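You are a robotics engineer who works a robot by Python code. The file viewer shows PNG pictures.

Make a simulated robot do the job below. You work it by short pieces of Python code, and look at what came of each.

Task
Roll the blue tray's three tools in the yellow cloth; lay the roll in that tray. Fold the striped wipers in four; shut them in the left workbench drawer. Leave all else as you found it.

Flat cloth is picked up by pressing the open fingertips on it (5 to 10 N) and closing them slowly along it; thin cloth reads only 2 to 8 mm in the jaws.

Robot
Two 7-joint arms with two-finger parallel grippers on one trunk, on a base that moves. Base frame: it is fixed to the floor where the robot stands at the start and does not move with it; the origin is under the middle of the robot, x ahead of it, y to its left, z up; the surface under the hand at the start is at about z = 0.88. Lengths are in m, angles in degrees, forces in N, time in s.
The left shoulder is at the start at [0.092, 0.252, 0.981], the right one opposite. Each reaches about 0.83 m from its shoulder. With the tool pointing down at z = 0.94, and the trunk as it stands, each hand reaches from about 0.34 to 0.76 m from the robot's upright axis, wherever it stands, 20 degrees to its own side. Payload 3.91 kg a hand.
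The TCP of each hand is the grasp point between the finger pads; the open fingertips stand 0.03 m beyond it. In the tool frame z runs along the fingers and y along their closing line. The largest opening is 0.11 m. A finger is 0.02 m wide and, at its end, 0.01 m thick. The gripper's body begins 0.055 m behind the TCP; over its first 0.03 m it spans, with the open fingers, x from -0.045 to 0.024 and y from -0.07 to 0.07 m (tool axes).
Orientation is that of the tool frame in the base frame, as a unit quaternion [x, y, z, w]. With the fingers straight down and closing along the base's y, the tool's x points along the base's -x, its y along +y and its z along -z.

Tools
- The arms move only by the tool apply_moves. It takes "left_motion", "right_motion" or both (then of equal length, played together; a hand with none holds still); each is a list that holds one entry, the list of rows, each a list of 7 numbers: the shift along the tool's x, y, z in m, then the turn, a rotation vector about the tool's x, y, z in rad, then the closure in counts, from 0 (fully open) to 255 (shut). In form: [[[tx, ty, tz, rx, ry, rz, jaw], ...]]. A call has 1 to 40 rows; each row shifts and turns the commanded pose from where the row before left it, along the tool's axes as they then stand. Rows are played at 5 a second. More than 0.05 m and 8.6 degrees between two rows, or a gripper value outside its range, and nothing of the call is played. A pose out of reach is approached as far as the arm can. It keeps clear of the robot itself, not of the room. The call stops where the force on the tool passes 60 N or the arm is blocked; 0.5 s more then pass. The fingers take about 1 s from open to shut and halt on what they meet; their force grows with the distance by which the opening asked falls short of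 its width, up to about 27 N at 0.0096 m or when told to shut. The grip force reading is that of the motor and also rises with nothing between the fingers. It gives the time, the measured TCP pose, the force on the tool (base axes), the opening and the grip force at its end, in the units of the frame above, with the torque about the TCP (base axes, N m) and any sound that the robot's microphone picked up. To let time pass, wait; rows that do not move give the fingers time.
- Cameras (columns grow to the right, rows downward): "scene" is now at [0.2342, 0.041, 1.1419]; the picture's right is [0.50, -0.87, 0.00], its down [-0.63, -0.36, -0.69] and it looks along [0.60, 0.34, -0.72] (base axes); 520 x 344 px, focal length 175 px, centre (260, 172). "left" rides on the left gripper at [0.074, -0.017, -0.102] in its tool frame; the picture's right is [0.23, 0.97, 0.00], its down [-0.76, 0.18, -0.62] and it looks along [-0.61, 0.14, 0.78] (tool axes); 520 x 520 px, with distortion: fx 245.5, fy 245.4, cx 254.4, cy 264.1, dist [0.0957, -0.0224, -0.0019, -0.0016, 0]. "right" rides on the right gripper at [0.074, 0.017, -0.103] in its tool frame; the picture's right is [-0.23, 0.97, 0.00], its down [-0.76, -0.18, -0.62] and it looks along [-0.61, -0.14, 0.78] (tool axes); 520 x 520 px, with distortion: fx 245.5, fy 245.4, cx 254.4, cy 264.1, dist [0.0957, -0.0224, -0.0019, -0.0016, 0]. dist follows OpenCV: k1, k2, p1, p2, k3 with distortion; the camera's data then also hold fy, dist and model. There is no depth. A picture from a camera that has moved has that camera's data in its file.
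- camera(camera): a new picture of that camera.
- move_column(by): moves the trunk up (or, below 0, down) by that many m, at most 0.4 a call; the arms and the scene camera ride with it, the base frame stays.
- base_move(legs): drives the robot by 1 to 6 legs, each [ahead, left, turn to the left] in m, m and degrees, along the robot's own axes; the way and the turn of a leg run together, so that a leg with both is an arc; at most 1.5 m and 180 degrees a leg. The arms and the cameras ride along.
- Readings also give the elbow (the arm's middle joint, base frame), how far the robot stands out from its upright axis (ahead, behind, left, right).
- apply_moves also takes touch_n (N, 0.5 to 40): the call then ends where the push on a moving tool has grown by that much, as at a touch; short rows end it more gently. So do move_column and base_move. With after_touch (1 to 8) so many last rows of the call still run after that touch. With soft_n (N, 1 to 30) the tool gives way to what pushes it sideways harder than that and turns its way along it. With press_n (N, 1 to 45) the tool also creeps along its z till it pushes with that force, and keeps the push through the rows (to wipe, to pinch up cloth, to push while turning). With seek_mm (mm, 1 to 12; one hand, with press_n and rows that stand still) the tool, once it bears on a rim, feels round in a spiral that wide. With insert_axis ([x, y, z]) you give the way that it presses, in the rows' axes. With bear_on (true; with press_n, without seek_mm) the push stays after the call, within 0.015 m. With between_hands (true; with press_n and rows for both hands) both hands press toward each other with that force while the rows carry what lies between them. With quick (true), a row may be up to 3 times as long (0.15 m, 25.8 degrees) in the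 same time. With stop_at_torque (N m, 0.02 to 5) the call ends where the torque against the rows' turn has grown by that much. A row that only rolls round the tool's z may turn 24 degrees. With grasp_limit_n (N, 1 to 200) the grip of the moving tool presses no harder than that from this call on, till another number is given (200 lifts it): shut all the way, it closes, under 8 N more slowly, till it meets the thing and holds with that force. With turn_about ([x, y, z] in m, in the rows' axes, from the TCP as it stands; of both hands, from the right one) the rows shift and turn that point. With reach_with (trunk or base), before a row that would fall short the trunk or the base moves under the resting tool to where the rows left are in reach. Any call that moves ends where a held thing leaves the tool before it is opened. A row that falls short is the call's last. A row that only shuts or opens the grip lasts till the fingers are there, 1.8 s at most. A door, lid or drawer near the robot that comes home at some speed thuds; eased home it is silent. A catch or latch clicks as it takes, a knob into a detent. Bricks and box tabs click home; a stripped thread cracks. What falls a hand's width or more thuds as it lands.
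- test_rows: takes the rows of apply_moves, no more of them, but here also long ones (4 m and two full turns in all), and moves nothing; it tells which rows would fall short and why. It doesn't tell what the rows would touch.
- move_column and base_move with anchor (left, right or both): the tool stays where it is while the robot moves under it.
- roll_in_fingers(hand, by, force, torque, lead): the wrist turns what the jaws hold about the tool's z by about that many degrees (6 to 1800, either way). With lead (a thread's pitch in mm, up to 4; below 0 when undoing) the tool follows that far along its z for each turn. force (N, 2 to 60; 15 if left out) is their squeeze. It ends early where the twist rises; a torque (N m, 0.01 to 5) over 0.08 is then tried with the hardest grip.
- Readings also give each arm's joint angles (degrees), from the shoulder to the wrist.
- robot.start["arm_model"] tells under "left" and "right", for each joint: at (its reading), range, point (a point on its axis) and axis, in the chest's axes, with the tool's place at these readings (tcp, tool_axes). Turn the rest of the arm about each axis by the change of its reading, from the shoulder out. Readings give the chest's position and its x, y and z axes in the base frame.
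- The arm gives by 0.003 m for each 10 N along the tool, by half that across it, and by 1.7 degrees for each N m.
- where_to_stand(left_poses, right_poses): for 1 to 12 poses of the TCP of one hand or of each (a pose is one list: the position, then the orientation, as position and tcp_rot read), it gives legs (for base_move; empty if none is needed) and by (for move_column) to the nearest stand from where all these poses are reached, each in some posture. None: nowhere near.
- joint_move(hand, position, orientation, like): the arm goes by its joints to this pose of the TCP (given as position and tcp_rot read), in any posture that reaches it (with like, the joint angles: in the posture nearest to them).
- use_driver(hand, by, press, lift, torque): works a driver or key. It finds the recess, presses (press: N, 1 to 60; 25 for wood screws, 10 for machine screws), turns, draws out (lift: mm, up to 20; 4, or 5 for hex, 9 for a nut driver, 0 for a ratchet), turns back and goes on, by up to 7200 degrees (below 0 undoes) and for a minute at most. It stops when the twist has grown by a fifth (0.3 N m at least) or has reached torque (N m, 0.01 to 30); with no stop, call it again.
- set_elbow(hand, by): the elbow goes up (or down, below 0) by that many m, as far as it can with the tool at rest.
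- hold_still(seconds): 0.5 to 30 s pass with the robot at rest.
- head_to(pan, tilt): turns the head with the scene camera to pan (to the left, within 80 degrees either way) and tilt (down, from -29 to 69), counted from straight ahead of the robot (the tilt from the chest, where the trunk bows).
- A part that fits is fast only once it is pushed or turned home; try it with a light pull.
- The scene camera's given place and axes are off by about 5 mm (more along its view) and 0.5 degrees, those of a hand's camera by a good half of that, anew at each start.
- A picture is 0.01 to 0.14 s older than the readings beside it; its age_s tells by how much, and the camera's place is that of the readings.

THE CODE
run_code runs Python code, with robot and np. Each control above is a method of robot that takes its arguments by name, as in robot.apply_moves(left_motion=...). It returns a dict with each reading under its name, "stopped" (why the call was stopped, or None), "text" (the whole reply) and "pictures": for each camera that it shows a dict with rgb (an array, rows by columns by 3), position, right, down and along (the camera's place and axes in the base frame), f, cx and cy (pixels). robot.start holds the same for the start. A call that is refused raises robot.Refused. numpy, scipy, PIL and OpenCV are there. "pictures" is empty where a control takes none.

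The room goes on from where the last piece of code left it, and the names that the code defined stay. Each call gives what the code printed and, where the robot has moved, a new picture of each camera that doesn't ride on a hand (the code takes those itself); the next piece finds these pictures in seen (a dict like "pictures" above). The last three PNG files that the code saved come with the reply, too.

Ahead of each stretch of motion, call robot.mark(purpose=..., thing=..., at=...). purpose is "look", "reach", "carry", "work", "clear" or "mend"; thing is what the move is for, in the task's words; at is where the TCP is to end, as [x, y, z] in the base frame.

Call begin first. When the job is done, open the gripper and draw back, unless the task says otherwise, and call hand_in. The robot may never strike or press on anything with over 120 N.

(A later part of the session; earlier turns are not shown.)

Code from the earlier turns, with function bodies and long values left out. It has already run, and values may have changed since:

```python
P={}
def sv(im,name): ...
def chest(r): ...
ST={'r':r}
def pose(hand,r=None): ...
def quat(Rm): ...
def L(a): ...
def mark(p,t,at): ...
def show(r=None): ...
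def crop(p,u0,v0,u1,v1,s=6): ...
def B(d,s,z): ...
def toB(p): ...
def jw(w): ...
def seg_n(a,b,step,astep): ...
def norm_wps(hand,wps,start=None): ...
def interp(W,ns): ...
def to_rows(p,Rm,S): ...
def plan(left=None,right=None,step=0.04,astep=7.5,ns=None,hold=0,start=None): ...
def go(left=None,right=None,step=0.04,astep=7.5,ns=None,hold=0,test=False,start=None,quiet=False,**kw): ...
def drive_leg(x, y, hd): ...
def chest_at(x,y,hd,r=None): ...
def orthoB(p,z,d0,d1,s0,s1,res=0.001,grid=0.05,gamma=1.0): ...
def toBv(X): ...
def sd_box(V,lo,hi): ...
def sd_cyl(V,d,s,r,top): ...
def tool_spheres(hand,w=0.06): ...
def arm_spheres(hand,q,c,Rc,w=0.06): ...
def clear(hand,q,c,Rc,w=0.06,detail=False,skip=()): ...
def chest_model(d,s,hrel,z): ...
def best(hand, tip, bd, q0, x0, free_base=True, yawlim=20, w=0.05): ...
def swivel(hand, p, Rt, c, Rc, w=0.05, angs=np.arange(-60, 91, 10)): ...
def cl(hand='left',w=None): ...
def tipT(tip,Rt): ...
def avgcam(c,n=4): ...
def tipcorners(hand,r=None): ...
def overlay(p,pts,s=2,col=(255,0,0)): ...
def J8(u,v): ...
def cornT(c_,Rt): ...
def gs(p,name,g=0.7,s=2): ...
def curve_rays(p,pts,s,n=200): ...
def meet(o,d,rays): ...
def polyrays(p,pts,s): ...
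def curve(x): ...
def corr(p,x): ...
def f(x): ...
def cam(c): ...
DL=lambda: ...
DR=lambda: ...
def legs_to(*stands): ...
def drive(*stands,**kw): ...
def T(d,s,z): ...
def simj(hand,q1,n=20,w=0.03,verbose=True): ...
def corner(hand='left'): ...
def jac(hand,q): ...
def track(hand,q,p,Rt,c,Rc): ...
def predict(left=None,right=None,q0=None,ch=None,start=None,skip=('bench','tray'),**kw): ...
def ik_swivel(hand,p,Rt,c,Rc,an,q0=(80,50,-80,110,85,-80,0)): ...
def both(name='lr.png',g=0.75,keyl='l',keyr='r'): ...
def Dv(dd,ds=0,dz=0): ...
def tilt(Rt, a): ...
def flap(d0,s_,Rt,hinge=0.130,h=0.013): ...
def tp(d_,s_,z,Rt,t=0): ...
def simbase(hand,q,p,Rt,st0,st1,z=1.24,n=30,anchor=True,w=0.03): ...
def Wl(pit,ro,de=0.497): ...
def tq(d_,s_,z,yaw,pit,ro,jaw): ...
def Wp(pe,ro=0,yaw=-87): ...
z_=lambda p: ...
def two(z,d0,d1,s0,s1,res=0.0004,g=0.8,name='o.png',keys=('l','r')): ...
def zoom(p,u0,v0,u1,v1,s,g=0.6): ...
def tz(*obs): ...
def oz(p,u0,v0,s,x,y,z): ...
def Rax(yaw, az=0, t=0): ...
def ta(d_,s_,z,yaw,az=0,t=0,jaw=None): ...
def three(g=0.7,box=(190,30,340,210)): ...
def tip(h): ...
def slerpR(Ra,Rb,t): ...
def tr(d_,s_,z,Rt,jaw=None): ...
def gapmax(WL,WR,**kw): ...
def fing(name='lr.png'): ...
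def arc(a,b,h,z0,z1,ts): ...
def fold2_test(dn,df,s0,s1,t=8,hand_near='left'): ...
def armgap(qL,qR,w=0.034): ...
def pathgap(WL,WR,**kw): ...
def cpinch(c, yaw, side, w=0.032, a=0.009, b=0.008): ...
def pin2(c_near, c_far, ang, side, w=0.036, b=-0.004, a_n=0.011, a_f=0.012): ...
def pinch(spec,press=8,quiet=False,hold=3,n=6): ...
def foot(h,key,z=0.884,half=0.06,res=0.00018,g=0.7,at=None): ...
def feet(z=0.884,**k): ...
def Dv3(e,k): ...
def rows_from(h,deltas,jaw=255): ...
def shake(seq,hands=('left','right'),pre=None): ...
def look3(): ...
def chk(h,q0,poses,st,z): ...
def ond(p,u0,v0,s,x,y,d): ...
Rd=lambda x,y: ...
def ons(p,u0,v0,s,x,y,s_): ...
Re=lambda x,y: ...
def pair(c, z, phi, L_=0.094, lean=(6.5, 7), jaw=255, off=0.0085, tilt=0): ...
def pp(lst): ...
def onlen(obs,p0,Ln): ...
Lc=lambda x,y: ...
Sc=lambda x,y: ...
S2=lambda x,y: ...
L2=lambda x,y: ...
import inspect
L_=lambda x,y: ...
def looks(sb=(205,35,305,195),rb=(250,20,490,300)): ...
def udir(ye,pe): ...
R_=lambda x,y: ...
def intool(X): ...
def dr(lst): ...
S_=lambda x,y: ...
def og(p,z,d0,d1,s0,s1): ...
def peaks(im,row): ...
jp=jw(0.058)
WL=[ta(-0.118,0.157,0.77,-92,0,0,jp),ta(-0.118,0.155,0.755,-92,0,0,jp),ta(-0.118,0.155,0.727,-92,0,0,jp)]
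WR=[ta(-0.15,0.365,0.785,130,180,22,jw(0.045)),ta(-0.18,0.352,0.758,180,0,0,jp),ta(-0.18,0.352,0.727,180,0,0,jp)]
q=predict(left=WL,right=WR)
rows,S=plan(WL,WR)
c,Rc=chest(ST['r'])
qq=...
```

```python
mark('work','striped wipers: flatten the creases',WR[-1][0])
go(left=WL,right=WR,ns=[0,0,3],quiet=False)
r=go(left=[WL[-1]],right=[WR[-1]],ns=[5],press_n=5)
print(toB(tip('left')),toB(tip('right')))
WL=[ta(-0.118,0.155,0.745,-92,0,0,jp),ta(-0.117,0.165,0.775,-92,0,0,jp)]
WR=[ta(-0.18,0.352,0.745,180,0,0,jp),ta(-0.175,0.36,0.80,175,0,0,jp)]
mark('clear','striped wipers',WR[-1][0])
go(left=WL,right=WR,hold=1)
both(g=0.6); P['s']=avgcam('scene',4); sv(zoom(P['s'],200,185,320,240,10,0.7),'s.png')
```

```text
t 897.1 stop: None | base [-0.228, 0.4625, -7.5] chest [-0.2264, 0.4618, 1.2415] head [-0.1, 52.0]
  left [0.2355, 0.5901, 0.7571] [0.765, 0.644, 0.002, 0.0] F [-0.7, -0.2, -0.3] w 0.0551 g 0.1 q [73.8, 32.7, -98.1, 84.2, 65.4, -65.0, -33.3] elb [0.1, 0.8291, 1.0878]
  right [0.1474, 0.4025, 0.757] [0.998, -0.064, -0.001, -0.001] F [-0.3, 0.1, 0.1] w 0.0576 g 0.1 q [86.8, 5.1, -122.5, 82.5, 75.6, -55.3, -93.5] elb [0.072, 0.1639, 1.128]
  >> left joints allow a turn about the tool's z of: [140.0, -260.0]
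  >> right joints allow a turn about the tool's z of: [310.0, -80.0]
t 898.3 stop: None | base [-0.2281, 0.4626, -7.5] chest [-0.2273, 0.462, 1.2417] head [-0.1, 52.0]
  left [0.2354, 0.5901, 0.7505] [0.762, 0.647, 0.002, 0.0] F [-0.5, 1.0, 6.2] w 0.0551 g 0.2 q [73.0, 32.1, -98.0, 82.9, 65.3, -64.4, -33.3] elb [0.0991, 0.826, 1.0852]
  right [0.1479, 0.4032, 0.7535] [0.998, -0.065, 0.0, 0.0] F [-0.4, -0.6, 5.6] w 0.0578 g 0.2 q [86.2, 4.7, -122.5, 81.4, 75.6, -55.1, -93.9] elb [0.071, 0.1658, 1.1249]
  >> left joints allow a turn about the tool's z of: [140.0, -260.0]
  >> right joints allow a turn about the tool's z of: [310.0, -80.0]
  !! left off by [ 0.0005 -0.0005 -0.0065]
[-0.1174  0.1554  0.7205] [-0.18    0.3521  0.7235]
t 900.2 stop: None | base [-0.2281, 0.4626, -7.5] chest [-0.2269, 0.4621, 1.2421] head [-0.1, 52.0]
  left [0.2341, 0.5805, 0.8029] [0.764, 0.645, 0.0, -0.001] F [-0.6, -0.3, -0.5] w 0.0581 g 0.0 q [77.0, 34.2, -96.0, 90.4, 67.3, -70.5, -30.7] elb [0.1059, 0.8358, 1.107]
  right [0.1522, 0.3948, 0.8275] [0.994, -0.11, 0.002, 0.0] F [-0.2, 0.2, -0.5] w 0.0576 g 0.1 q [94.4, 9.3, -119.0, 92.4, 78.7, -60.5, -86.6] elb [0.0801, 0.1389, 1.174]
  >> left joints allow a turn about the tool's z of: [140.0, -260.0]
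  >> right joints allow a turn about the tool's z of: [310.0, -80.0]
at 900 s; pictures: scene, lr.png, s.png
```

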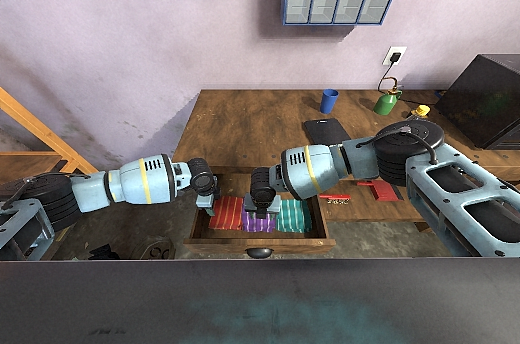

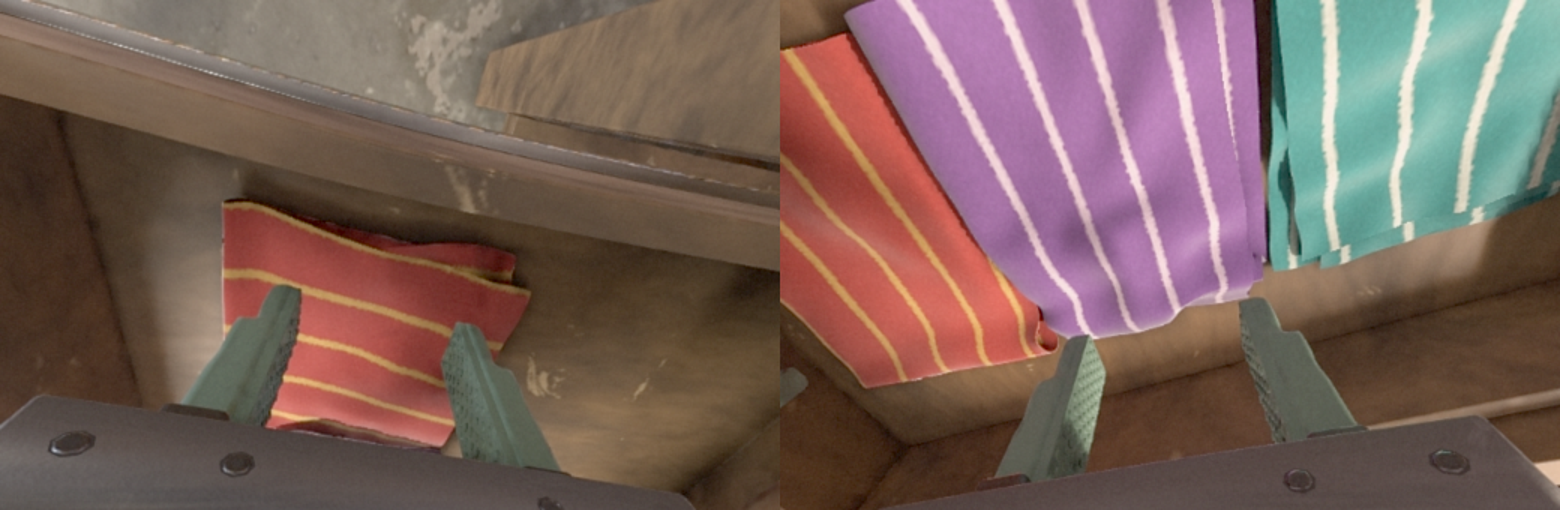

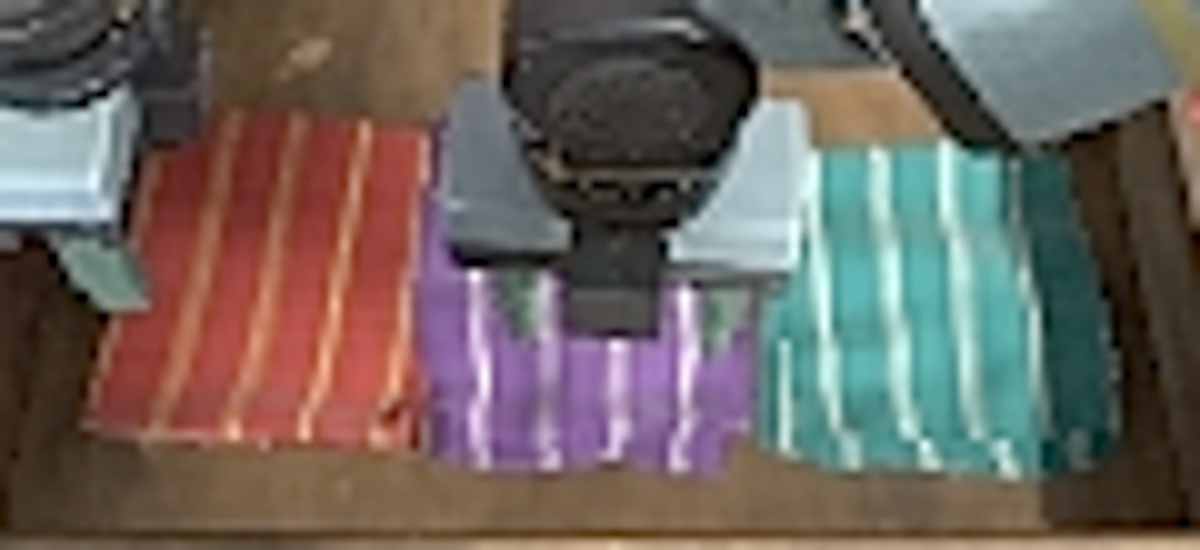

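```python
for sp in (0.47,0.52):
    WR=[ta(-0.22,0.42,0.87,178,90,2,jw(0.02)),ta(-0.295,sp,0.865,180,90,5,255),ta(-0.303,sp,0.80,180,90,8,255),ta(-0.27,sp,0.795,180,90,12,255),
        ta(-0.15,sp,0.785,180,90,35,255),ta(-0.05,sp,0.778,180,90,62,255),ta(0.03,sp,0.775,180,90,76,255),ta(0.065,sp,0.775,180,90,78,255)]
    predict(right=WR); r=go(right=WR,test=True)
print(ST['r']['text'][-900:])
```

```text
pred right q [  76.    8. -134.   60.  -18.  -66.  -36.] elb [-0.253  0.622  1.069] clear (0.242, {}) err 0.0001 limit (9, 4) minj6 61
20 rows: every row is in reach
  pred right q [  75.   17. -129.   64.  -26.  -64.  -37.] elb [-0.262  0.667  1.068] clear (0.245, {}) err 0.0001 limit (5, 4) minj6 61
21 rows: every row is in reach
t_torque: [0.02, -0.08, 0.0]
left_gripper_width: 0.0581
left_grasp_force: 0.0
left_joint angles: [77.0, 34.2, -96.0, 90.4, 67.3, -70.5, -30.7]
left_elbow: [0.1059, 0.8358, 1.107]
right_position: [0.1522, 0.3948, 0.8275]
right_tcp_rot: [0.994, -0.11, 0.002, 0.0]
right_force: [-0.2, 0.2, -0.5]
right_ft_torque: [-0.03, -0.04, 0.03]
right_gripper_width: 0.0576
right_grasp_force: 0.1
right_joint angles: [94.4, 9.3, -119.0, 92.4, 78.7, -60.5, -86.6]
right_elbow: [0.0801, 0.1389, 1.174]
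left joints allow a turn about the tool's z of: [140.0, -260.0]
right joints allow a turn about the tool's z of: [310.0, -80.0]
trunk travel left (down, up): [-0.49, 0.024]
robot x, y, heading: [-0.2281, 0.4626, -7.5]
stands out: [0.5, 0.28, 0.48, 0.35]
chest position: [-0.2269, 0.4621, 1.2421]
chest axes: [[0.9663, -0.1275, -0.2235], [0.1308, 0.9914, 0.0], [0.2216, -0.0292, 0.9747]]
head pan, tilt: [-0.1, 52.0]
at 900 s; pictures: scene
```

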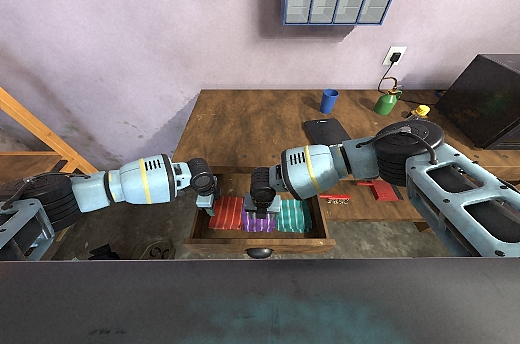

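```python
sp=0.47
WL=[ta(-0.11,0.235,0.785,-91,0,0,jp),ta(-0.105,0.293,0.76,-90,0,0,jp),ta(-0.105,0.293,0.725,-90,0,0,jp)]
WR=[ta(-0.215,0.42,0.875,178,90,2,jw(0.02)),ta(-0.298,sp,0.865,180,90,5,255),ta(-0.303,sp,0.80,180,90,8,255)]
print(pathgap(WL,WR))
mark('reach','left workbench drawer',WR[-1][0])
go(left=WL,right=WR,ns=[3,3,3],quiet=True)
mark('work','purple wiper: flatten the crease',WL[-1][0])
go(left=[WL[-1]],ns=[5],press_n=5)
WL=[ta(-0.105,0.293,0.75,-90,0,0,jp),ta(-0.12,0.25,0.86,-90,0,3,jp),ta(-0.16,0.12,0.97,-90,30,10,jp)]
mark('clear','striped wipers',WL[-1][0])
go(left=WL,hold=1)
both(g=0.6); P['s']=avgcam('scene',5); sv(zoom(P['s'],180,165,345,265,8,0.7),'s.png')
```

```text
(0.077, 0)
t 904.0 stop: None | base [-0.228, 0.4626, -7.5] chest [-0.2269, 0.4617, 1.2416] head [-0.1, 52.0]
  left [0.2304, 0.4522, 0.7516] [0.75, 0.661, -0.001, 0.001] F [-0.1, 0.8, 5.0] w 0.0571 g 0.0 q [72.3, 11.6, -96.1, 68.4, 65.0, -68.5, -26.4] elb [0.1119, 0.7099, 1.065]
  right [0.0065, 0.3027, 0.8301] [0.996, -0.064, 0.065, 0.003] F [0.0, 0.4, -0.5] w 0.0 g 20.4 q [93.2, 27.2, -129.2, 129.9, 44.8, -67.9, -62.6] elb [0.0392, 0.04, 1.1657]
  >> left joints allow a turn about the tool's z of: [150.0, -230.0]
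t 906.4 stop: None | base [-0.228, 0.4625, -7.5] chest [-0.2263, 0.4613, 1.2416] head [-0.1, 52.0]
  left [0.1967, 0.6359, 0.9972] [0.749, 0.657, -0.028, 0.081] F [-0.5, -0.2, -0.3] w 0.0571 g 0.0 q [88.7, 57.8, -82.8, 121.7, 80.4, -79.9, -26.6] elb [0.0559, 0.947, 1.1912]
  right [0.0067, 0.3024, 0.8301] [0.996, -0.064, 0.065, 0.003] F [-0.1, 0.2, -0.7] w 0.0 g 21.5 q [93.2, 27.2, -129.2, 130.0, 44.8, -67.9, -62.5] elb [0.0392, 0.04, 1.1657]
  >> left joints allow a turn about the tool's z of: [140.0, -200.0]
at 906 s; pictures: scene, lr.png, s.png
```

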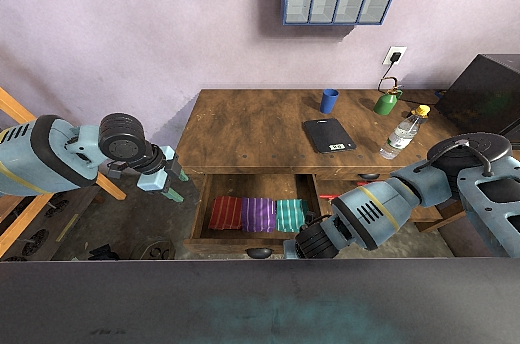

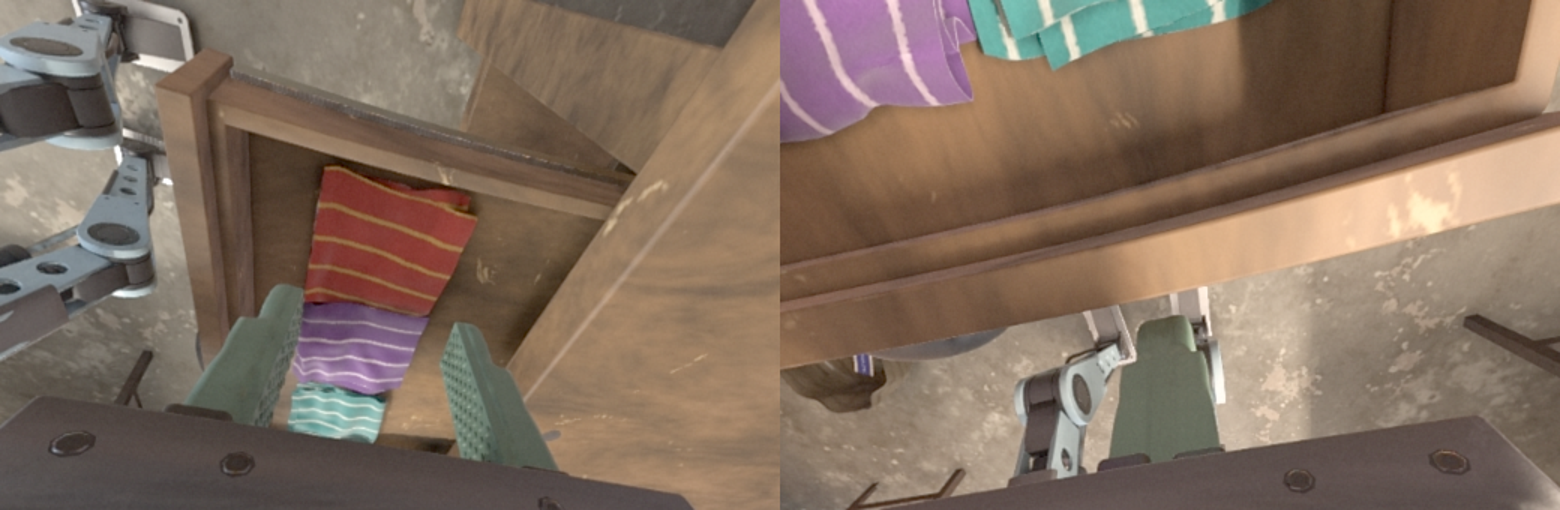

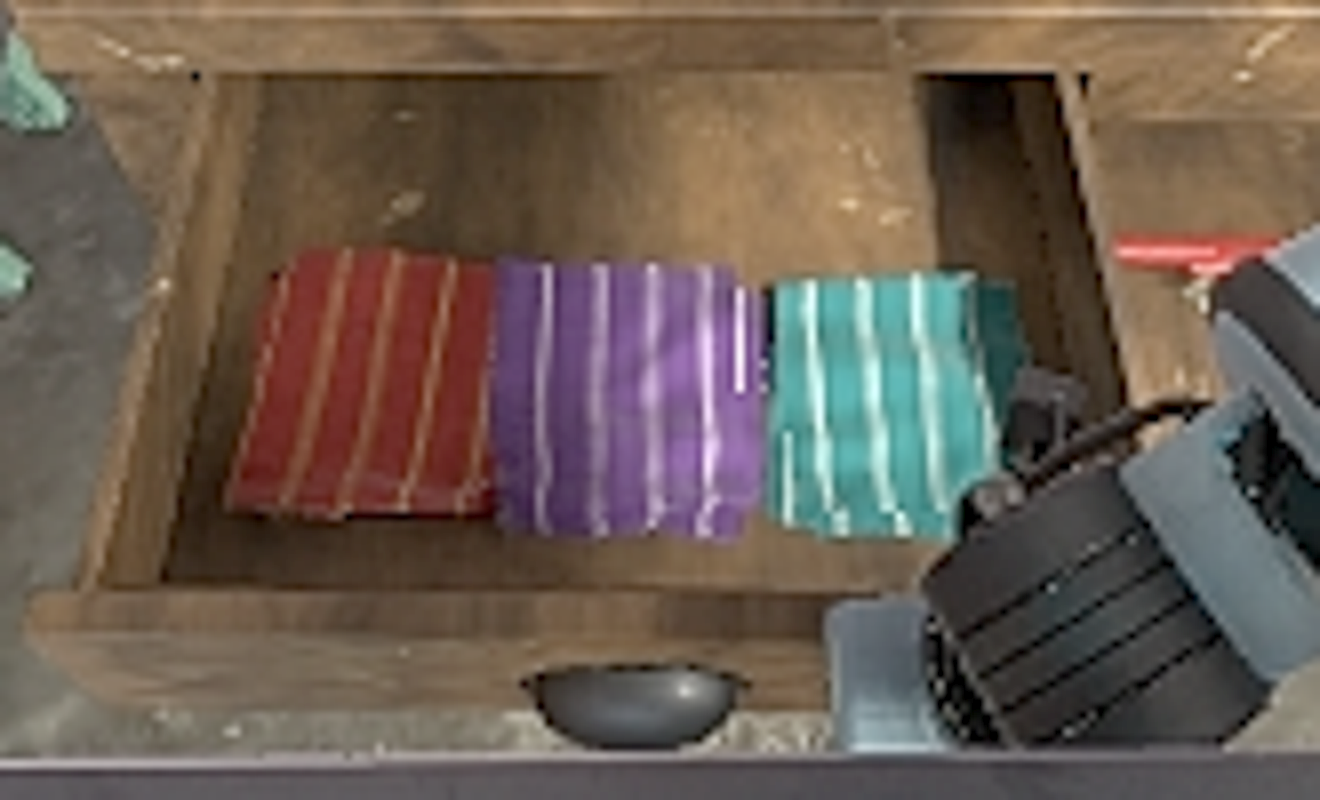

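```python
WR=[ta(-0.282,sp,0.797,180,90,10,255),ta(-0.26,sp,0.795,180,90,14,255),ta(-0.15,sp,0.785,180,90,37,255),ta(-0.05,sp,0.778,180,90,63,255),ta(0.005,sp,0.775,180,90,74,255),ta(0.027,sp,0.775,180,90,77,255)]
mark('work','left workbench drawer: shut it',WR[-1][0])
go(right=WR,step=0.02,astep=5,ns=[3,2,6,6,4,3],hold=1)
print(toB(tip('right')))
both(g=0.6)
```

```text
t 911.6 stop: None | base [-0.228, 0.4626, -7.5] chest [-0.2265, 0.4617, 1.2414] head [-0.1, 52.0]
  left [0.1966, 0.636, 0.9971] [0.749, 0.657, -0.028, 0.081] F [-0.4, 0.1, -0.2] w 0.0571 g 0.1 q [88.7, 57.7, -82.8, 121.6, 80.4, -80.0, -26.5] elb [0.0559, 0.9469, 1.1899]
  right [0.308, 0.2642, 0.7829] [0.78, -0.05, 0.623, 0.041] F [-2.0, 0.0, -0.9] w 0.0 g 21.0 q [71.5, 15.9, -122.5, 71.1, -26.0, -70.2, -46.2] elb [0.019, 0.1078, 1.052]
  >> right joints allow a turn about the tool's z of: [250.0, -140.0]
[0.0261 0.4692 0.7763]
at 912 s; pictures: scene, lr.png
```

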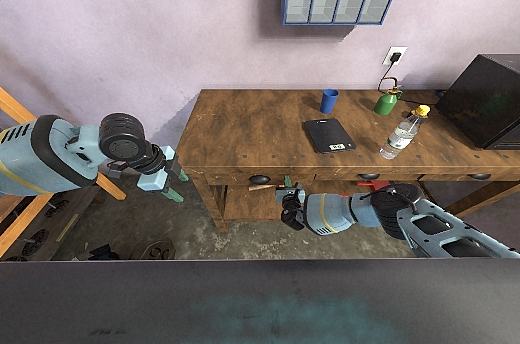

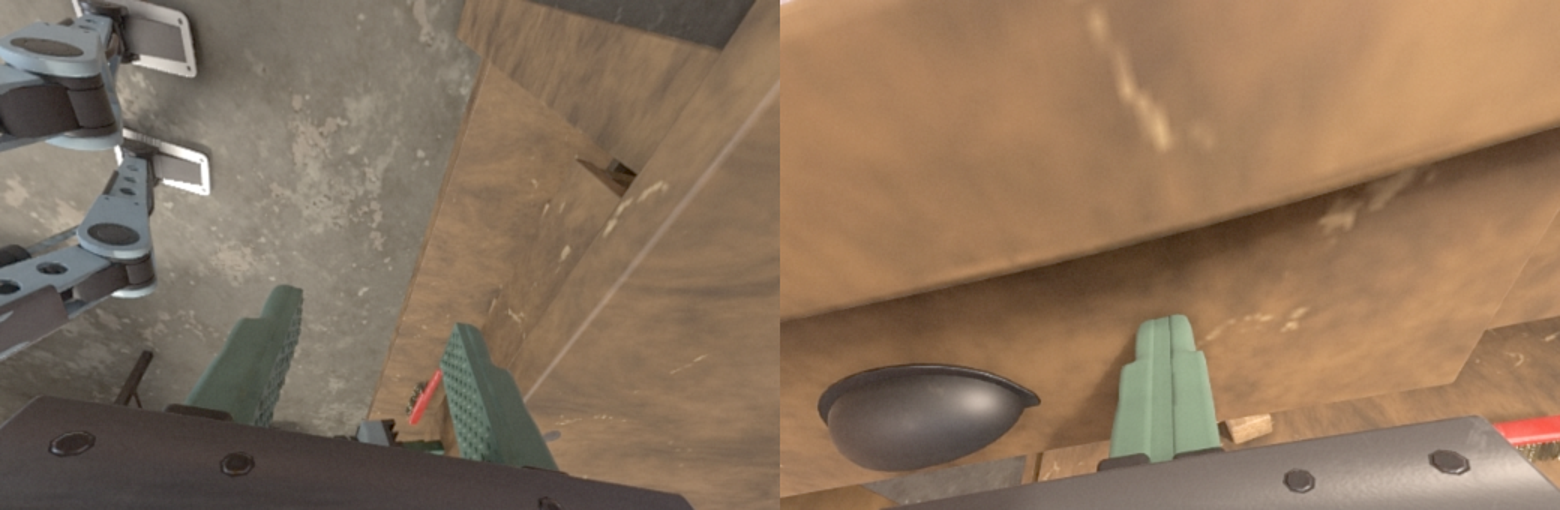

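```python
WR=[ta(0.072,sp,0.775,180,90,79,255)]
mark('work','left workbench drawer: ease it home',ta(0.058,sp,0.775,180,90,79,255)[0])
r=go(right=WR,step=0.004,touch_n=7)
print(toB(tip('right'))); print(r['text'][:400])
both(g=0.6)
```

```text
t 914.0 stop: stopped in row 10 (right hand): the force on the tool changed by as much as was asked; the commanded pose now lies on the row's line, as far along as the tool got | base [-0.228, 0.4626, -7.5] chest [-0.2272, 0.4622, 1.2415] head [-0.1, 52.0]
  left [0.1961, 0.6363, 0.9973] [0.749, 0.657, -0.028, 0.081] F [-0.6, 0.0, -0.3] w 0.0571 g 0.0 q [88.7, 57.7, -82.8, 121.6, 80.4, -80.0, -26.6] elb [0.0559, 0.9469, 1.1899]
  right [0.3374, 0.2598, 0.7824] [0.773, -0.05, 0.631, 0.041] F [-3.7, 0.1, 0.4] w 0.0 g 21.0 q [70.9, 13.3, -121.3, 62.8, -27.0, -65.2, -44.3] elb [0.0221, 0.123, 1.048]
  >> right joints allow a turn about the tool's z of: [240.0, -140.0]
  >> heard: click
  >> stopped in row 10 (right hand): the force on the tool changed by as much as was asked; the commanded pose now lies on the row's line, as far along as the tool got
  !! right off by [-0.0159  0.0023  0.0017]
[0.0559 0.4697 0.7764]
time: 914.0
left_position: [0.1961, 0.6363, 0.9973]
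left_tcp_rot: [0.749, 0.657, -0.028, 0.081]
left_force: [-0.6, 0.0, -0.3]
left_ft_torque: [-0.03, -0.09, 0.0]
left_gripper_width: 0.0571
left_grasp_force: 0.0
left_joint angles: [88.7, 57.7, -82.8, 121.6, 80.4, -80.0, -26.6]
left_elbow: [0.0559, 0.9469, 1.1899]
right_position: [0.3374, 0.2598, 0.7824]
right_tcp_rot: [0.773, -0.05, 0.631, 0.041]
r
at 914 s; pictures: scene, lr.png
```

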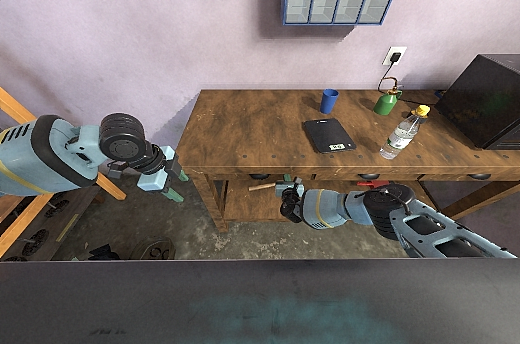

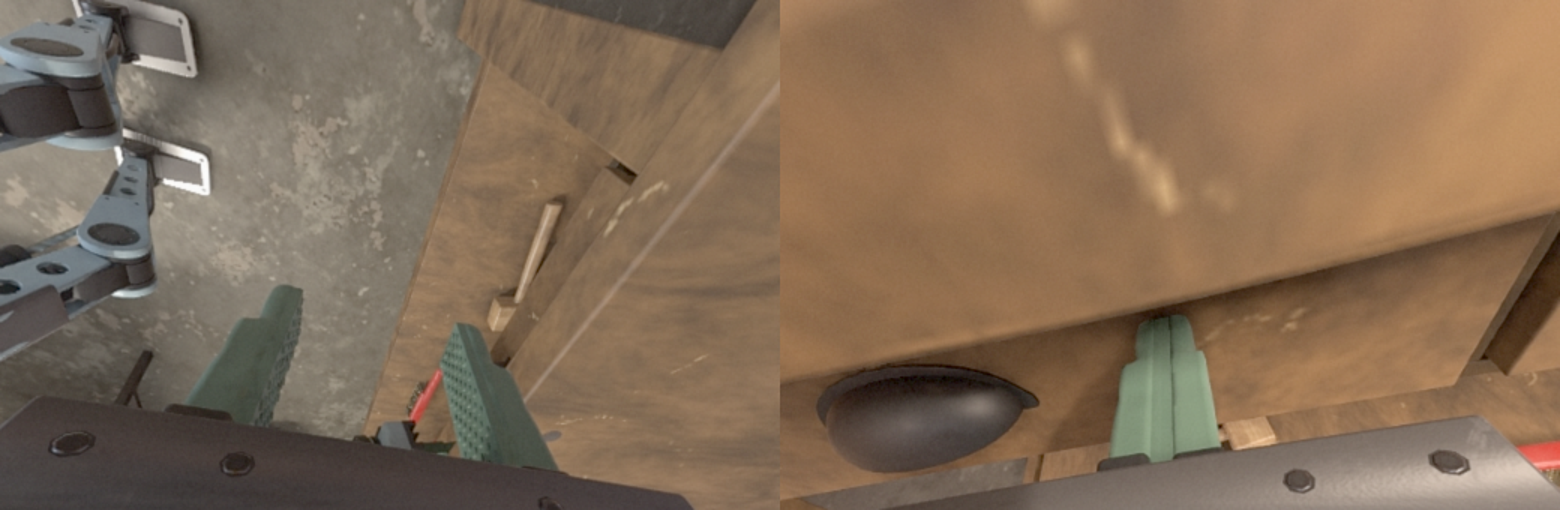

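```python
WR=[ta(0.02,sp,0.777,180,90,77,255),ta(-0.07,0.49,0.80,180,90,62,jw(0.05)),ta(-0.15,0.53,0.90,175,90,35,jw(0.09))]
predict(right=WR); r=go(right=WR,test=True)
if 'every row' in r['text']:
    mark('clear','left workbench drawer',WR[-1][0])
    go(right=WR,hold=1)
P['s']=avgcam('scene',5); sv(zoom(P['s'],150,70,520,250,5,0.7),'s.png'); both(g=0.6)
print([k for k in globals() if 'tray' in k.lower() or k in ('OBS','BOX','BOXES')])
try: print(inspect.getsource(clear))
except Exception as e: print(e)
sv(zoom(robot.start['pictures']['scene'],0,0,520,344,3,0.8),'o.png')
```

```text
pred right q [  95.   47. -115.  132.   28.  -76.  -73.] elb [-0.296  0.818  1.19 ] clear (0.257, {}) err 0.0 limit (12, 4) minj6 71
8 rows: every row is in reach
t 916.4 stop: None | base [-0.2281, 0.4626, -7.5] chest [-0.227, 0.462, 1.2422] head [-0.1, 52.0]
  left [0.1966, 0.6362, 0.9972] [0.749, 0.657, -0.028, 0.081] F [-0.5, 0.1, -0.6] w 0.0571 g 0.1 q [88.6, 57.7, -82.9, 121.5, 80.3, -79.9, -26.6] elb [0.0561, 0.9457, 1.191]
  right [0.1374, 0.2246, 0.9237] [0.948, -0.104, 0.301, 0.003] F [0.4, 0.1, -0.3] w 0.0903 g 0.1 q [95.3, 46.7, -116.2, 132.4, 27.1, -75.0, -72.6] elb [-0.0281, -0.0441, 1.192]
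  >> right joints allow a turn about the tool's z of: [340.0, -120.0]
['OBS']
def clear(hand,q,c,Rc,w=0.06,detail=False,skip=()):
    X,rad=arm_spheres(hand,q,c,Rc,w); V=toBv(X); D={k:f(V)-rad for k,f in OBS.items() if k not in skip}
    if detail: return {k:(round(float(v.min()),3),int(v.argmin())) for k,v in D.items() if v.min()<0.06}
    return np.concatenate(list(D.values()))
at 916 s; pictures: scene, s.png, lr.png, o.png
```

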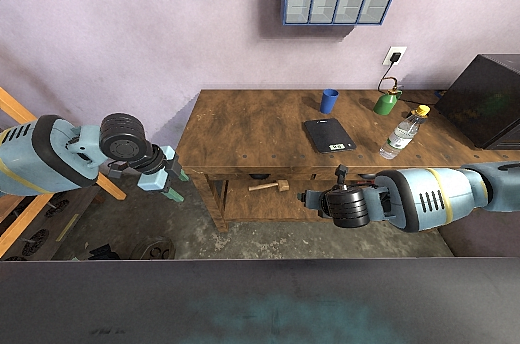

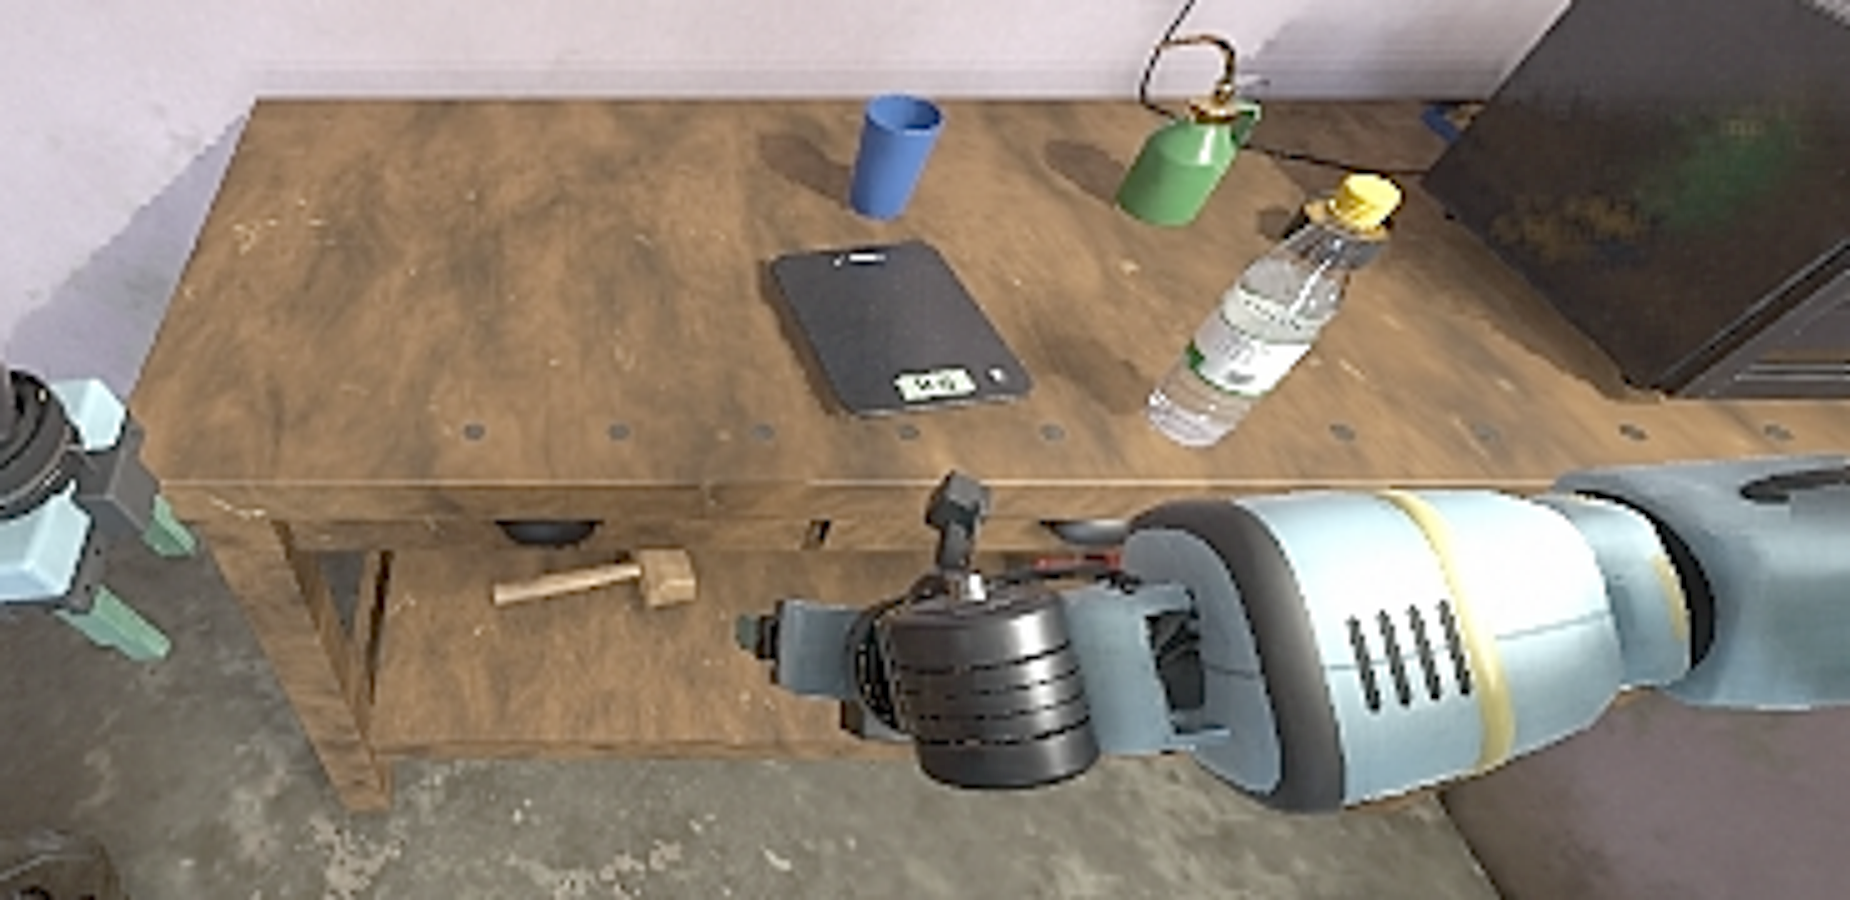

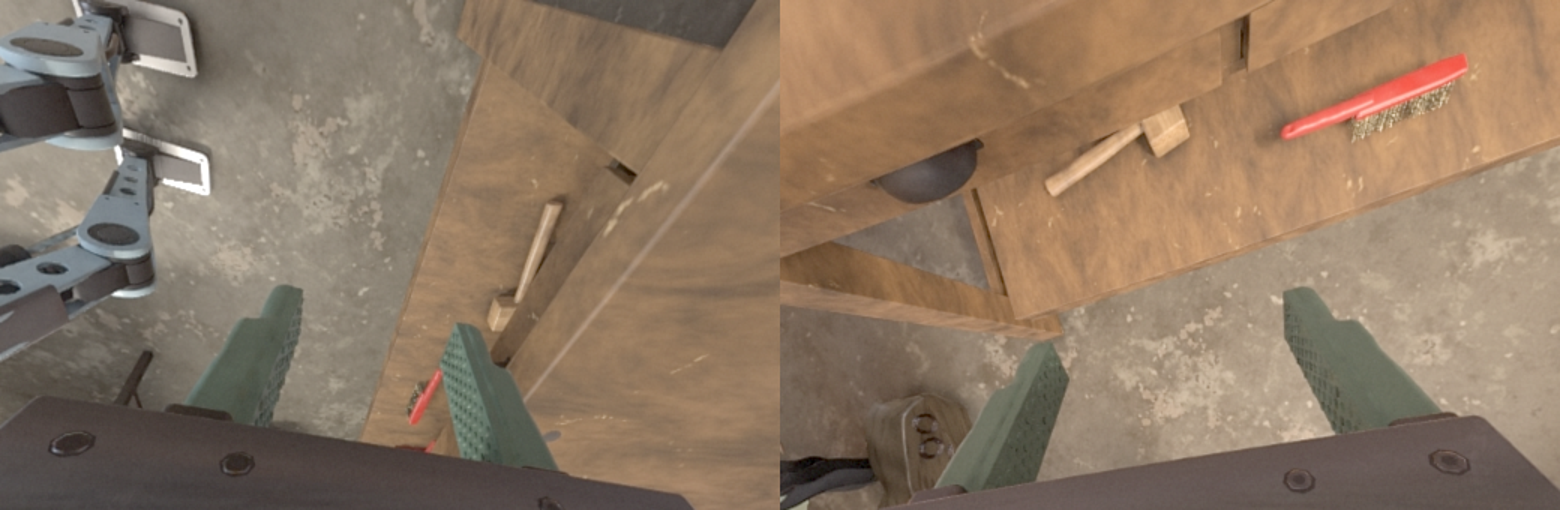

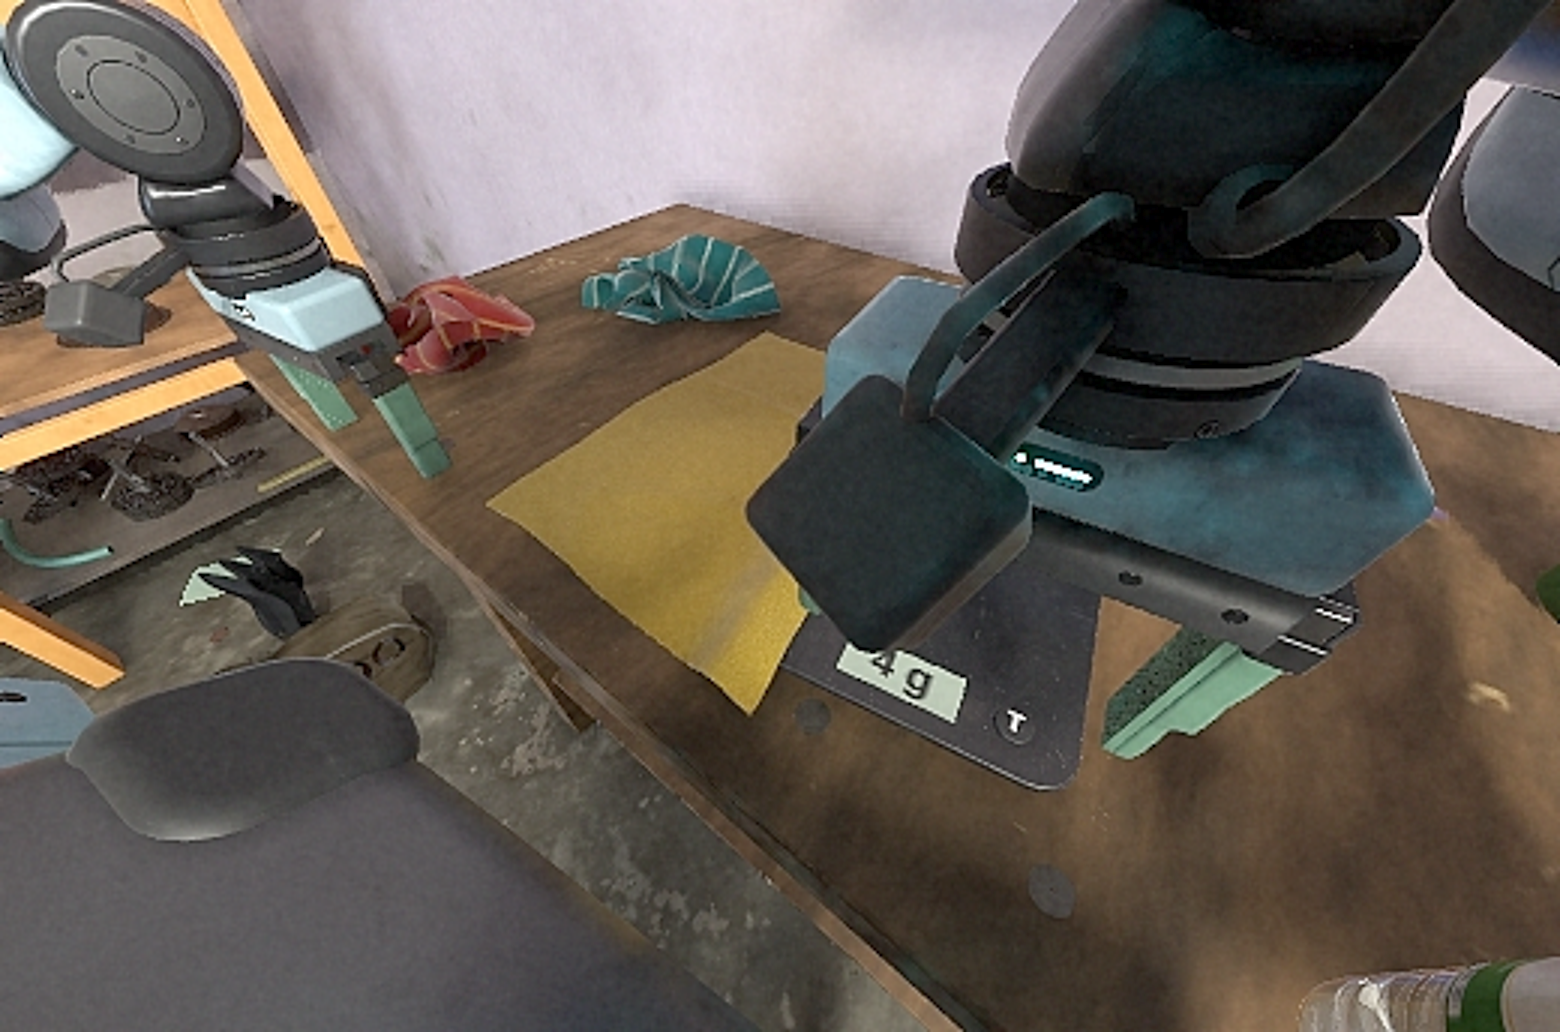

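```python
P['r']=avgcam('right',3); P['s']=avgcam('scene',8)
sv(zoom(P['r'],100,0,440,150,5,0.7),'r.png'); sv(zoom(P['s'],415,70,475,120,14,0.6),'s.png')
print(list(P.keys())[-60:])
```

```text
['h', 'i', 'il', 'ir', 'j', 'jl', 'jr', 'k', 'kl', 'm', 'ml', 'mr', 'n', 'o', 'p', 'q', 'r', 's', 't', 'u', 'v', 'w', 'x', 'y', 'A', 'Al', 'Ar', 'B', 'C', 'D', 'E', 'F', 'G', 'H', 'I', 'J', 'K', 'L', 'M', 'N', 'O', 'Q', 'R', 'S', 'T', 'U', 'V', 'W', 'Wl', 'Wr', 'l1', 'r1', 'l', 'X', 'tray1', 'tray2', 'l0', 'rp', 'rd0', 'rd1']
at 916 s; pictures: r.png, s.png
```

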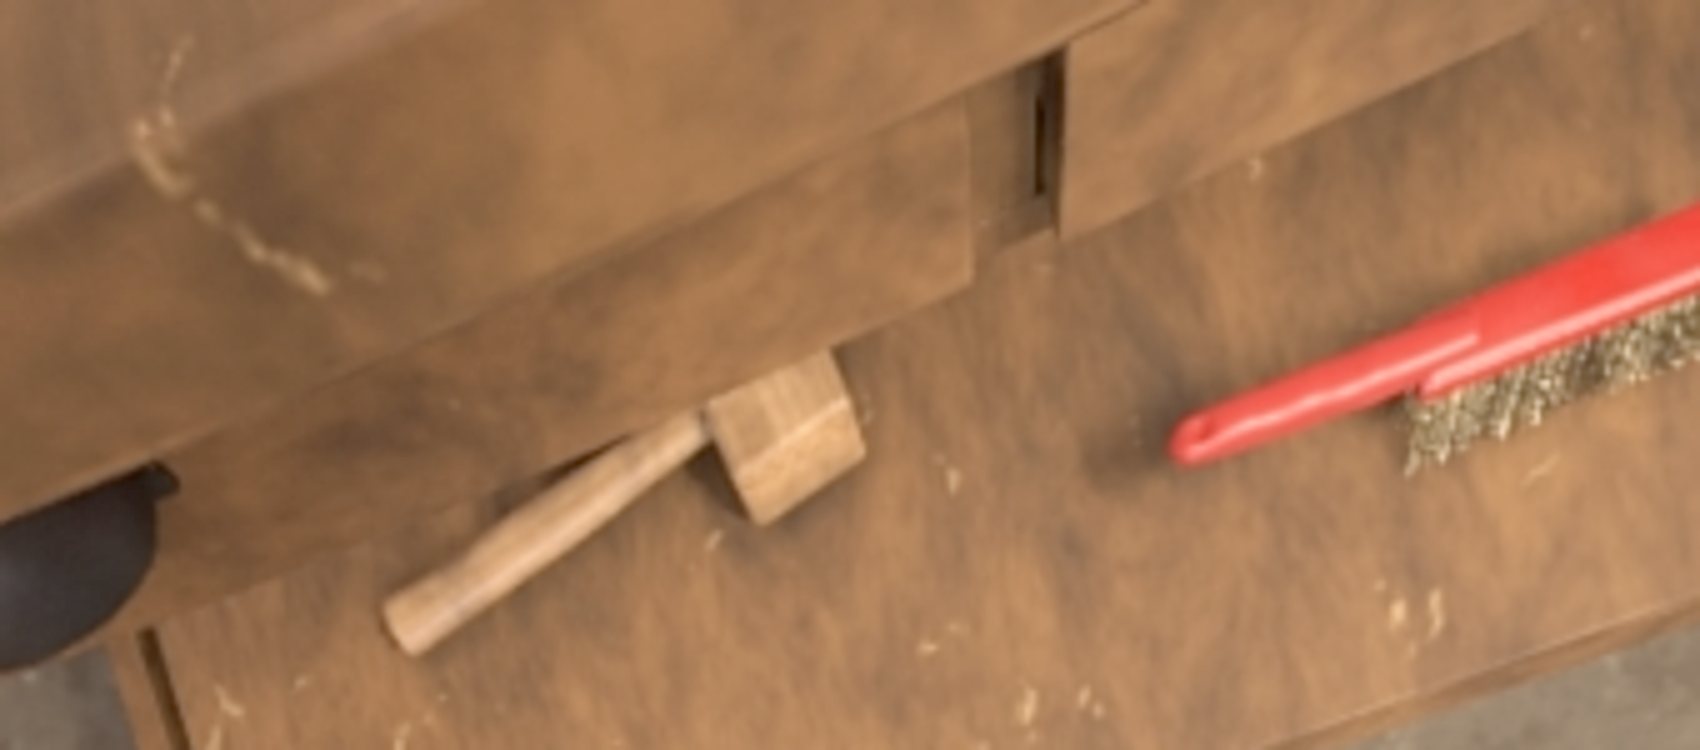

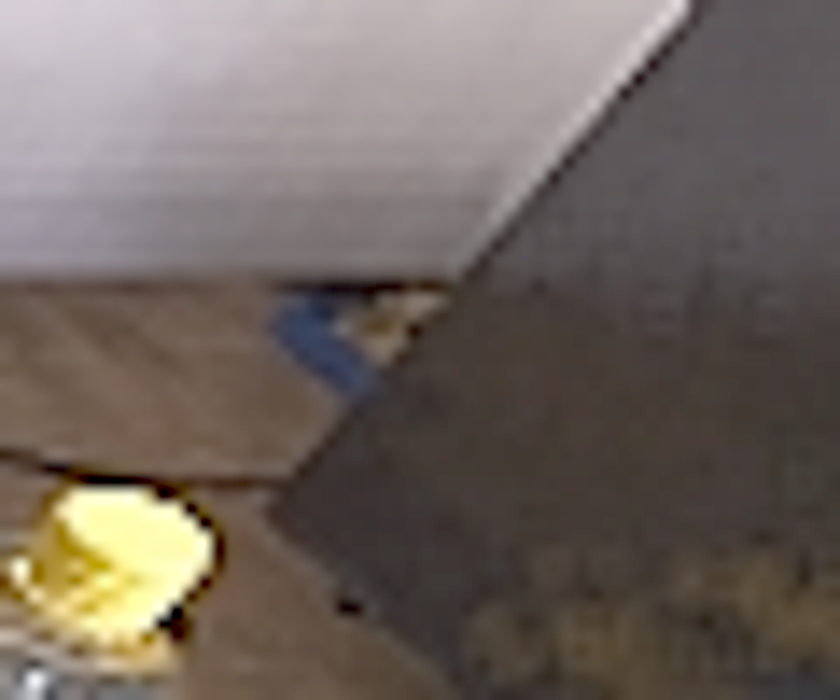

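```python
for k,n in (('tray1','r.png'),('tray2','s.png')):
    h,w=P[k]['rgb'].shape[:2]; sv(zoom(P[k],0,0,w,h,2,0.6),n); print(k,toB(P[k]['position']))
```

```text
tray1 [0.4723 1.1006 1.0901]
tray2 [0.4849 1.2079 1.1575]
at 916 s; pictures: r.png, s.png
```

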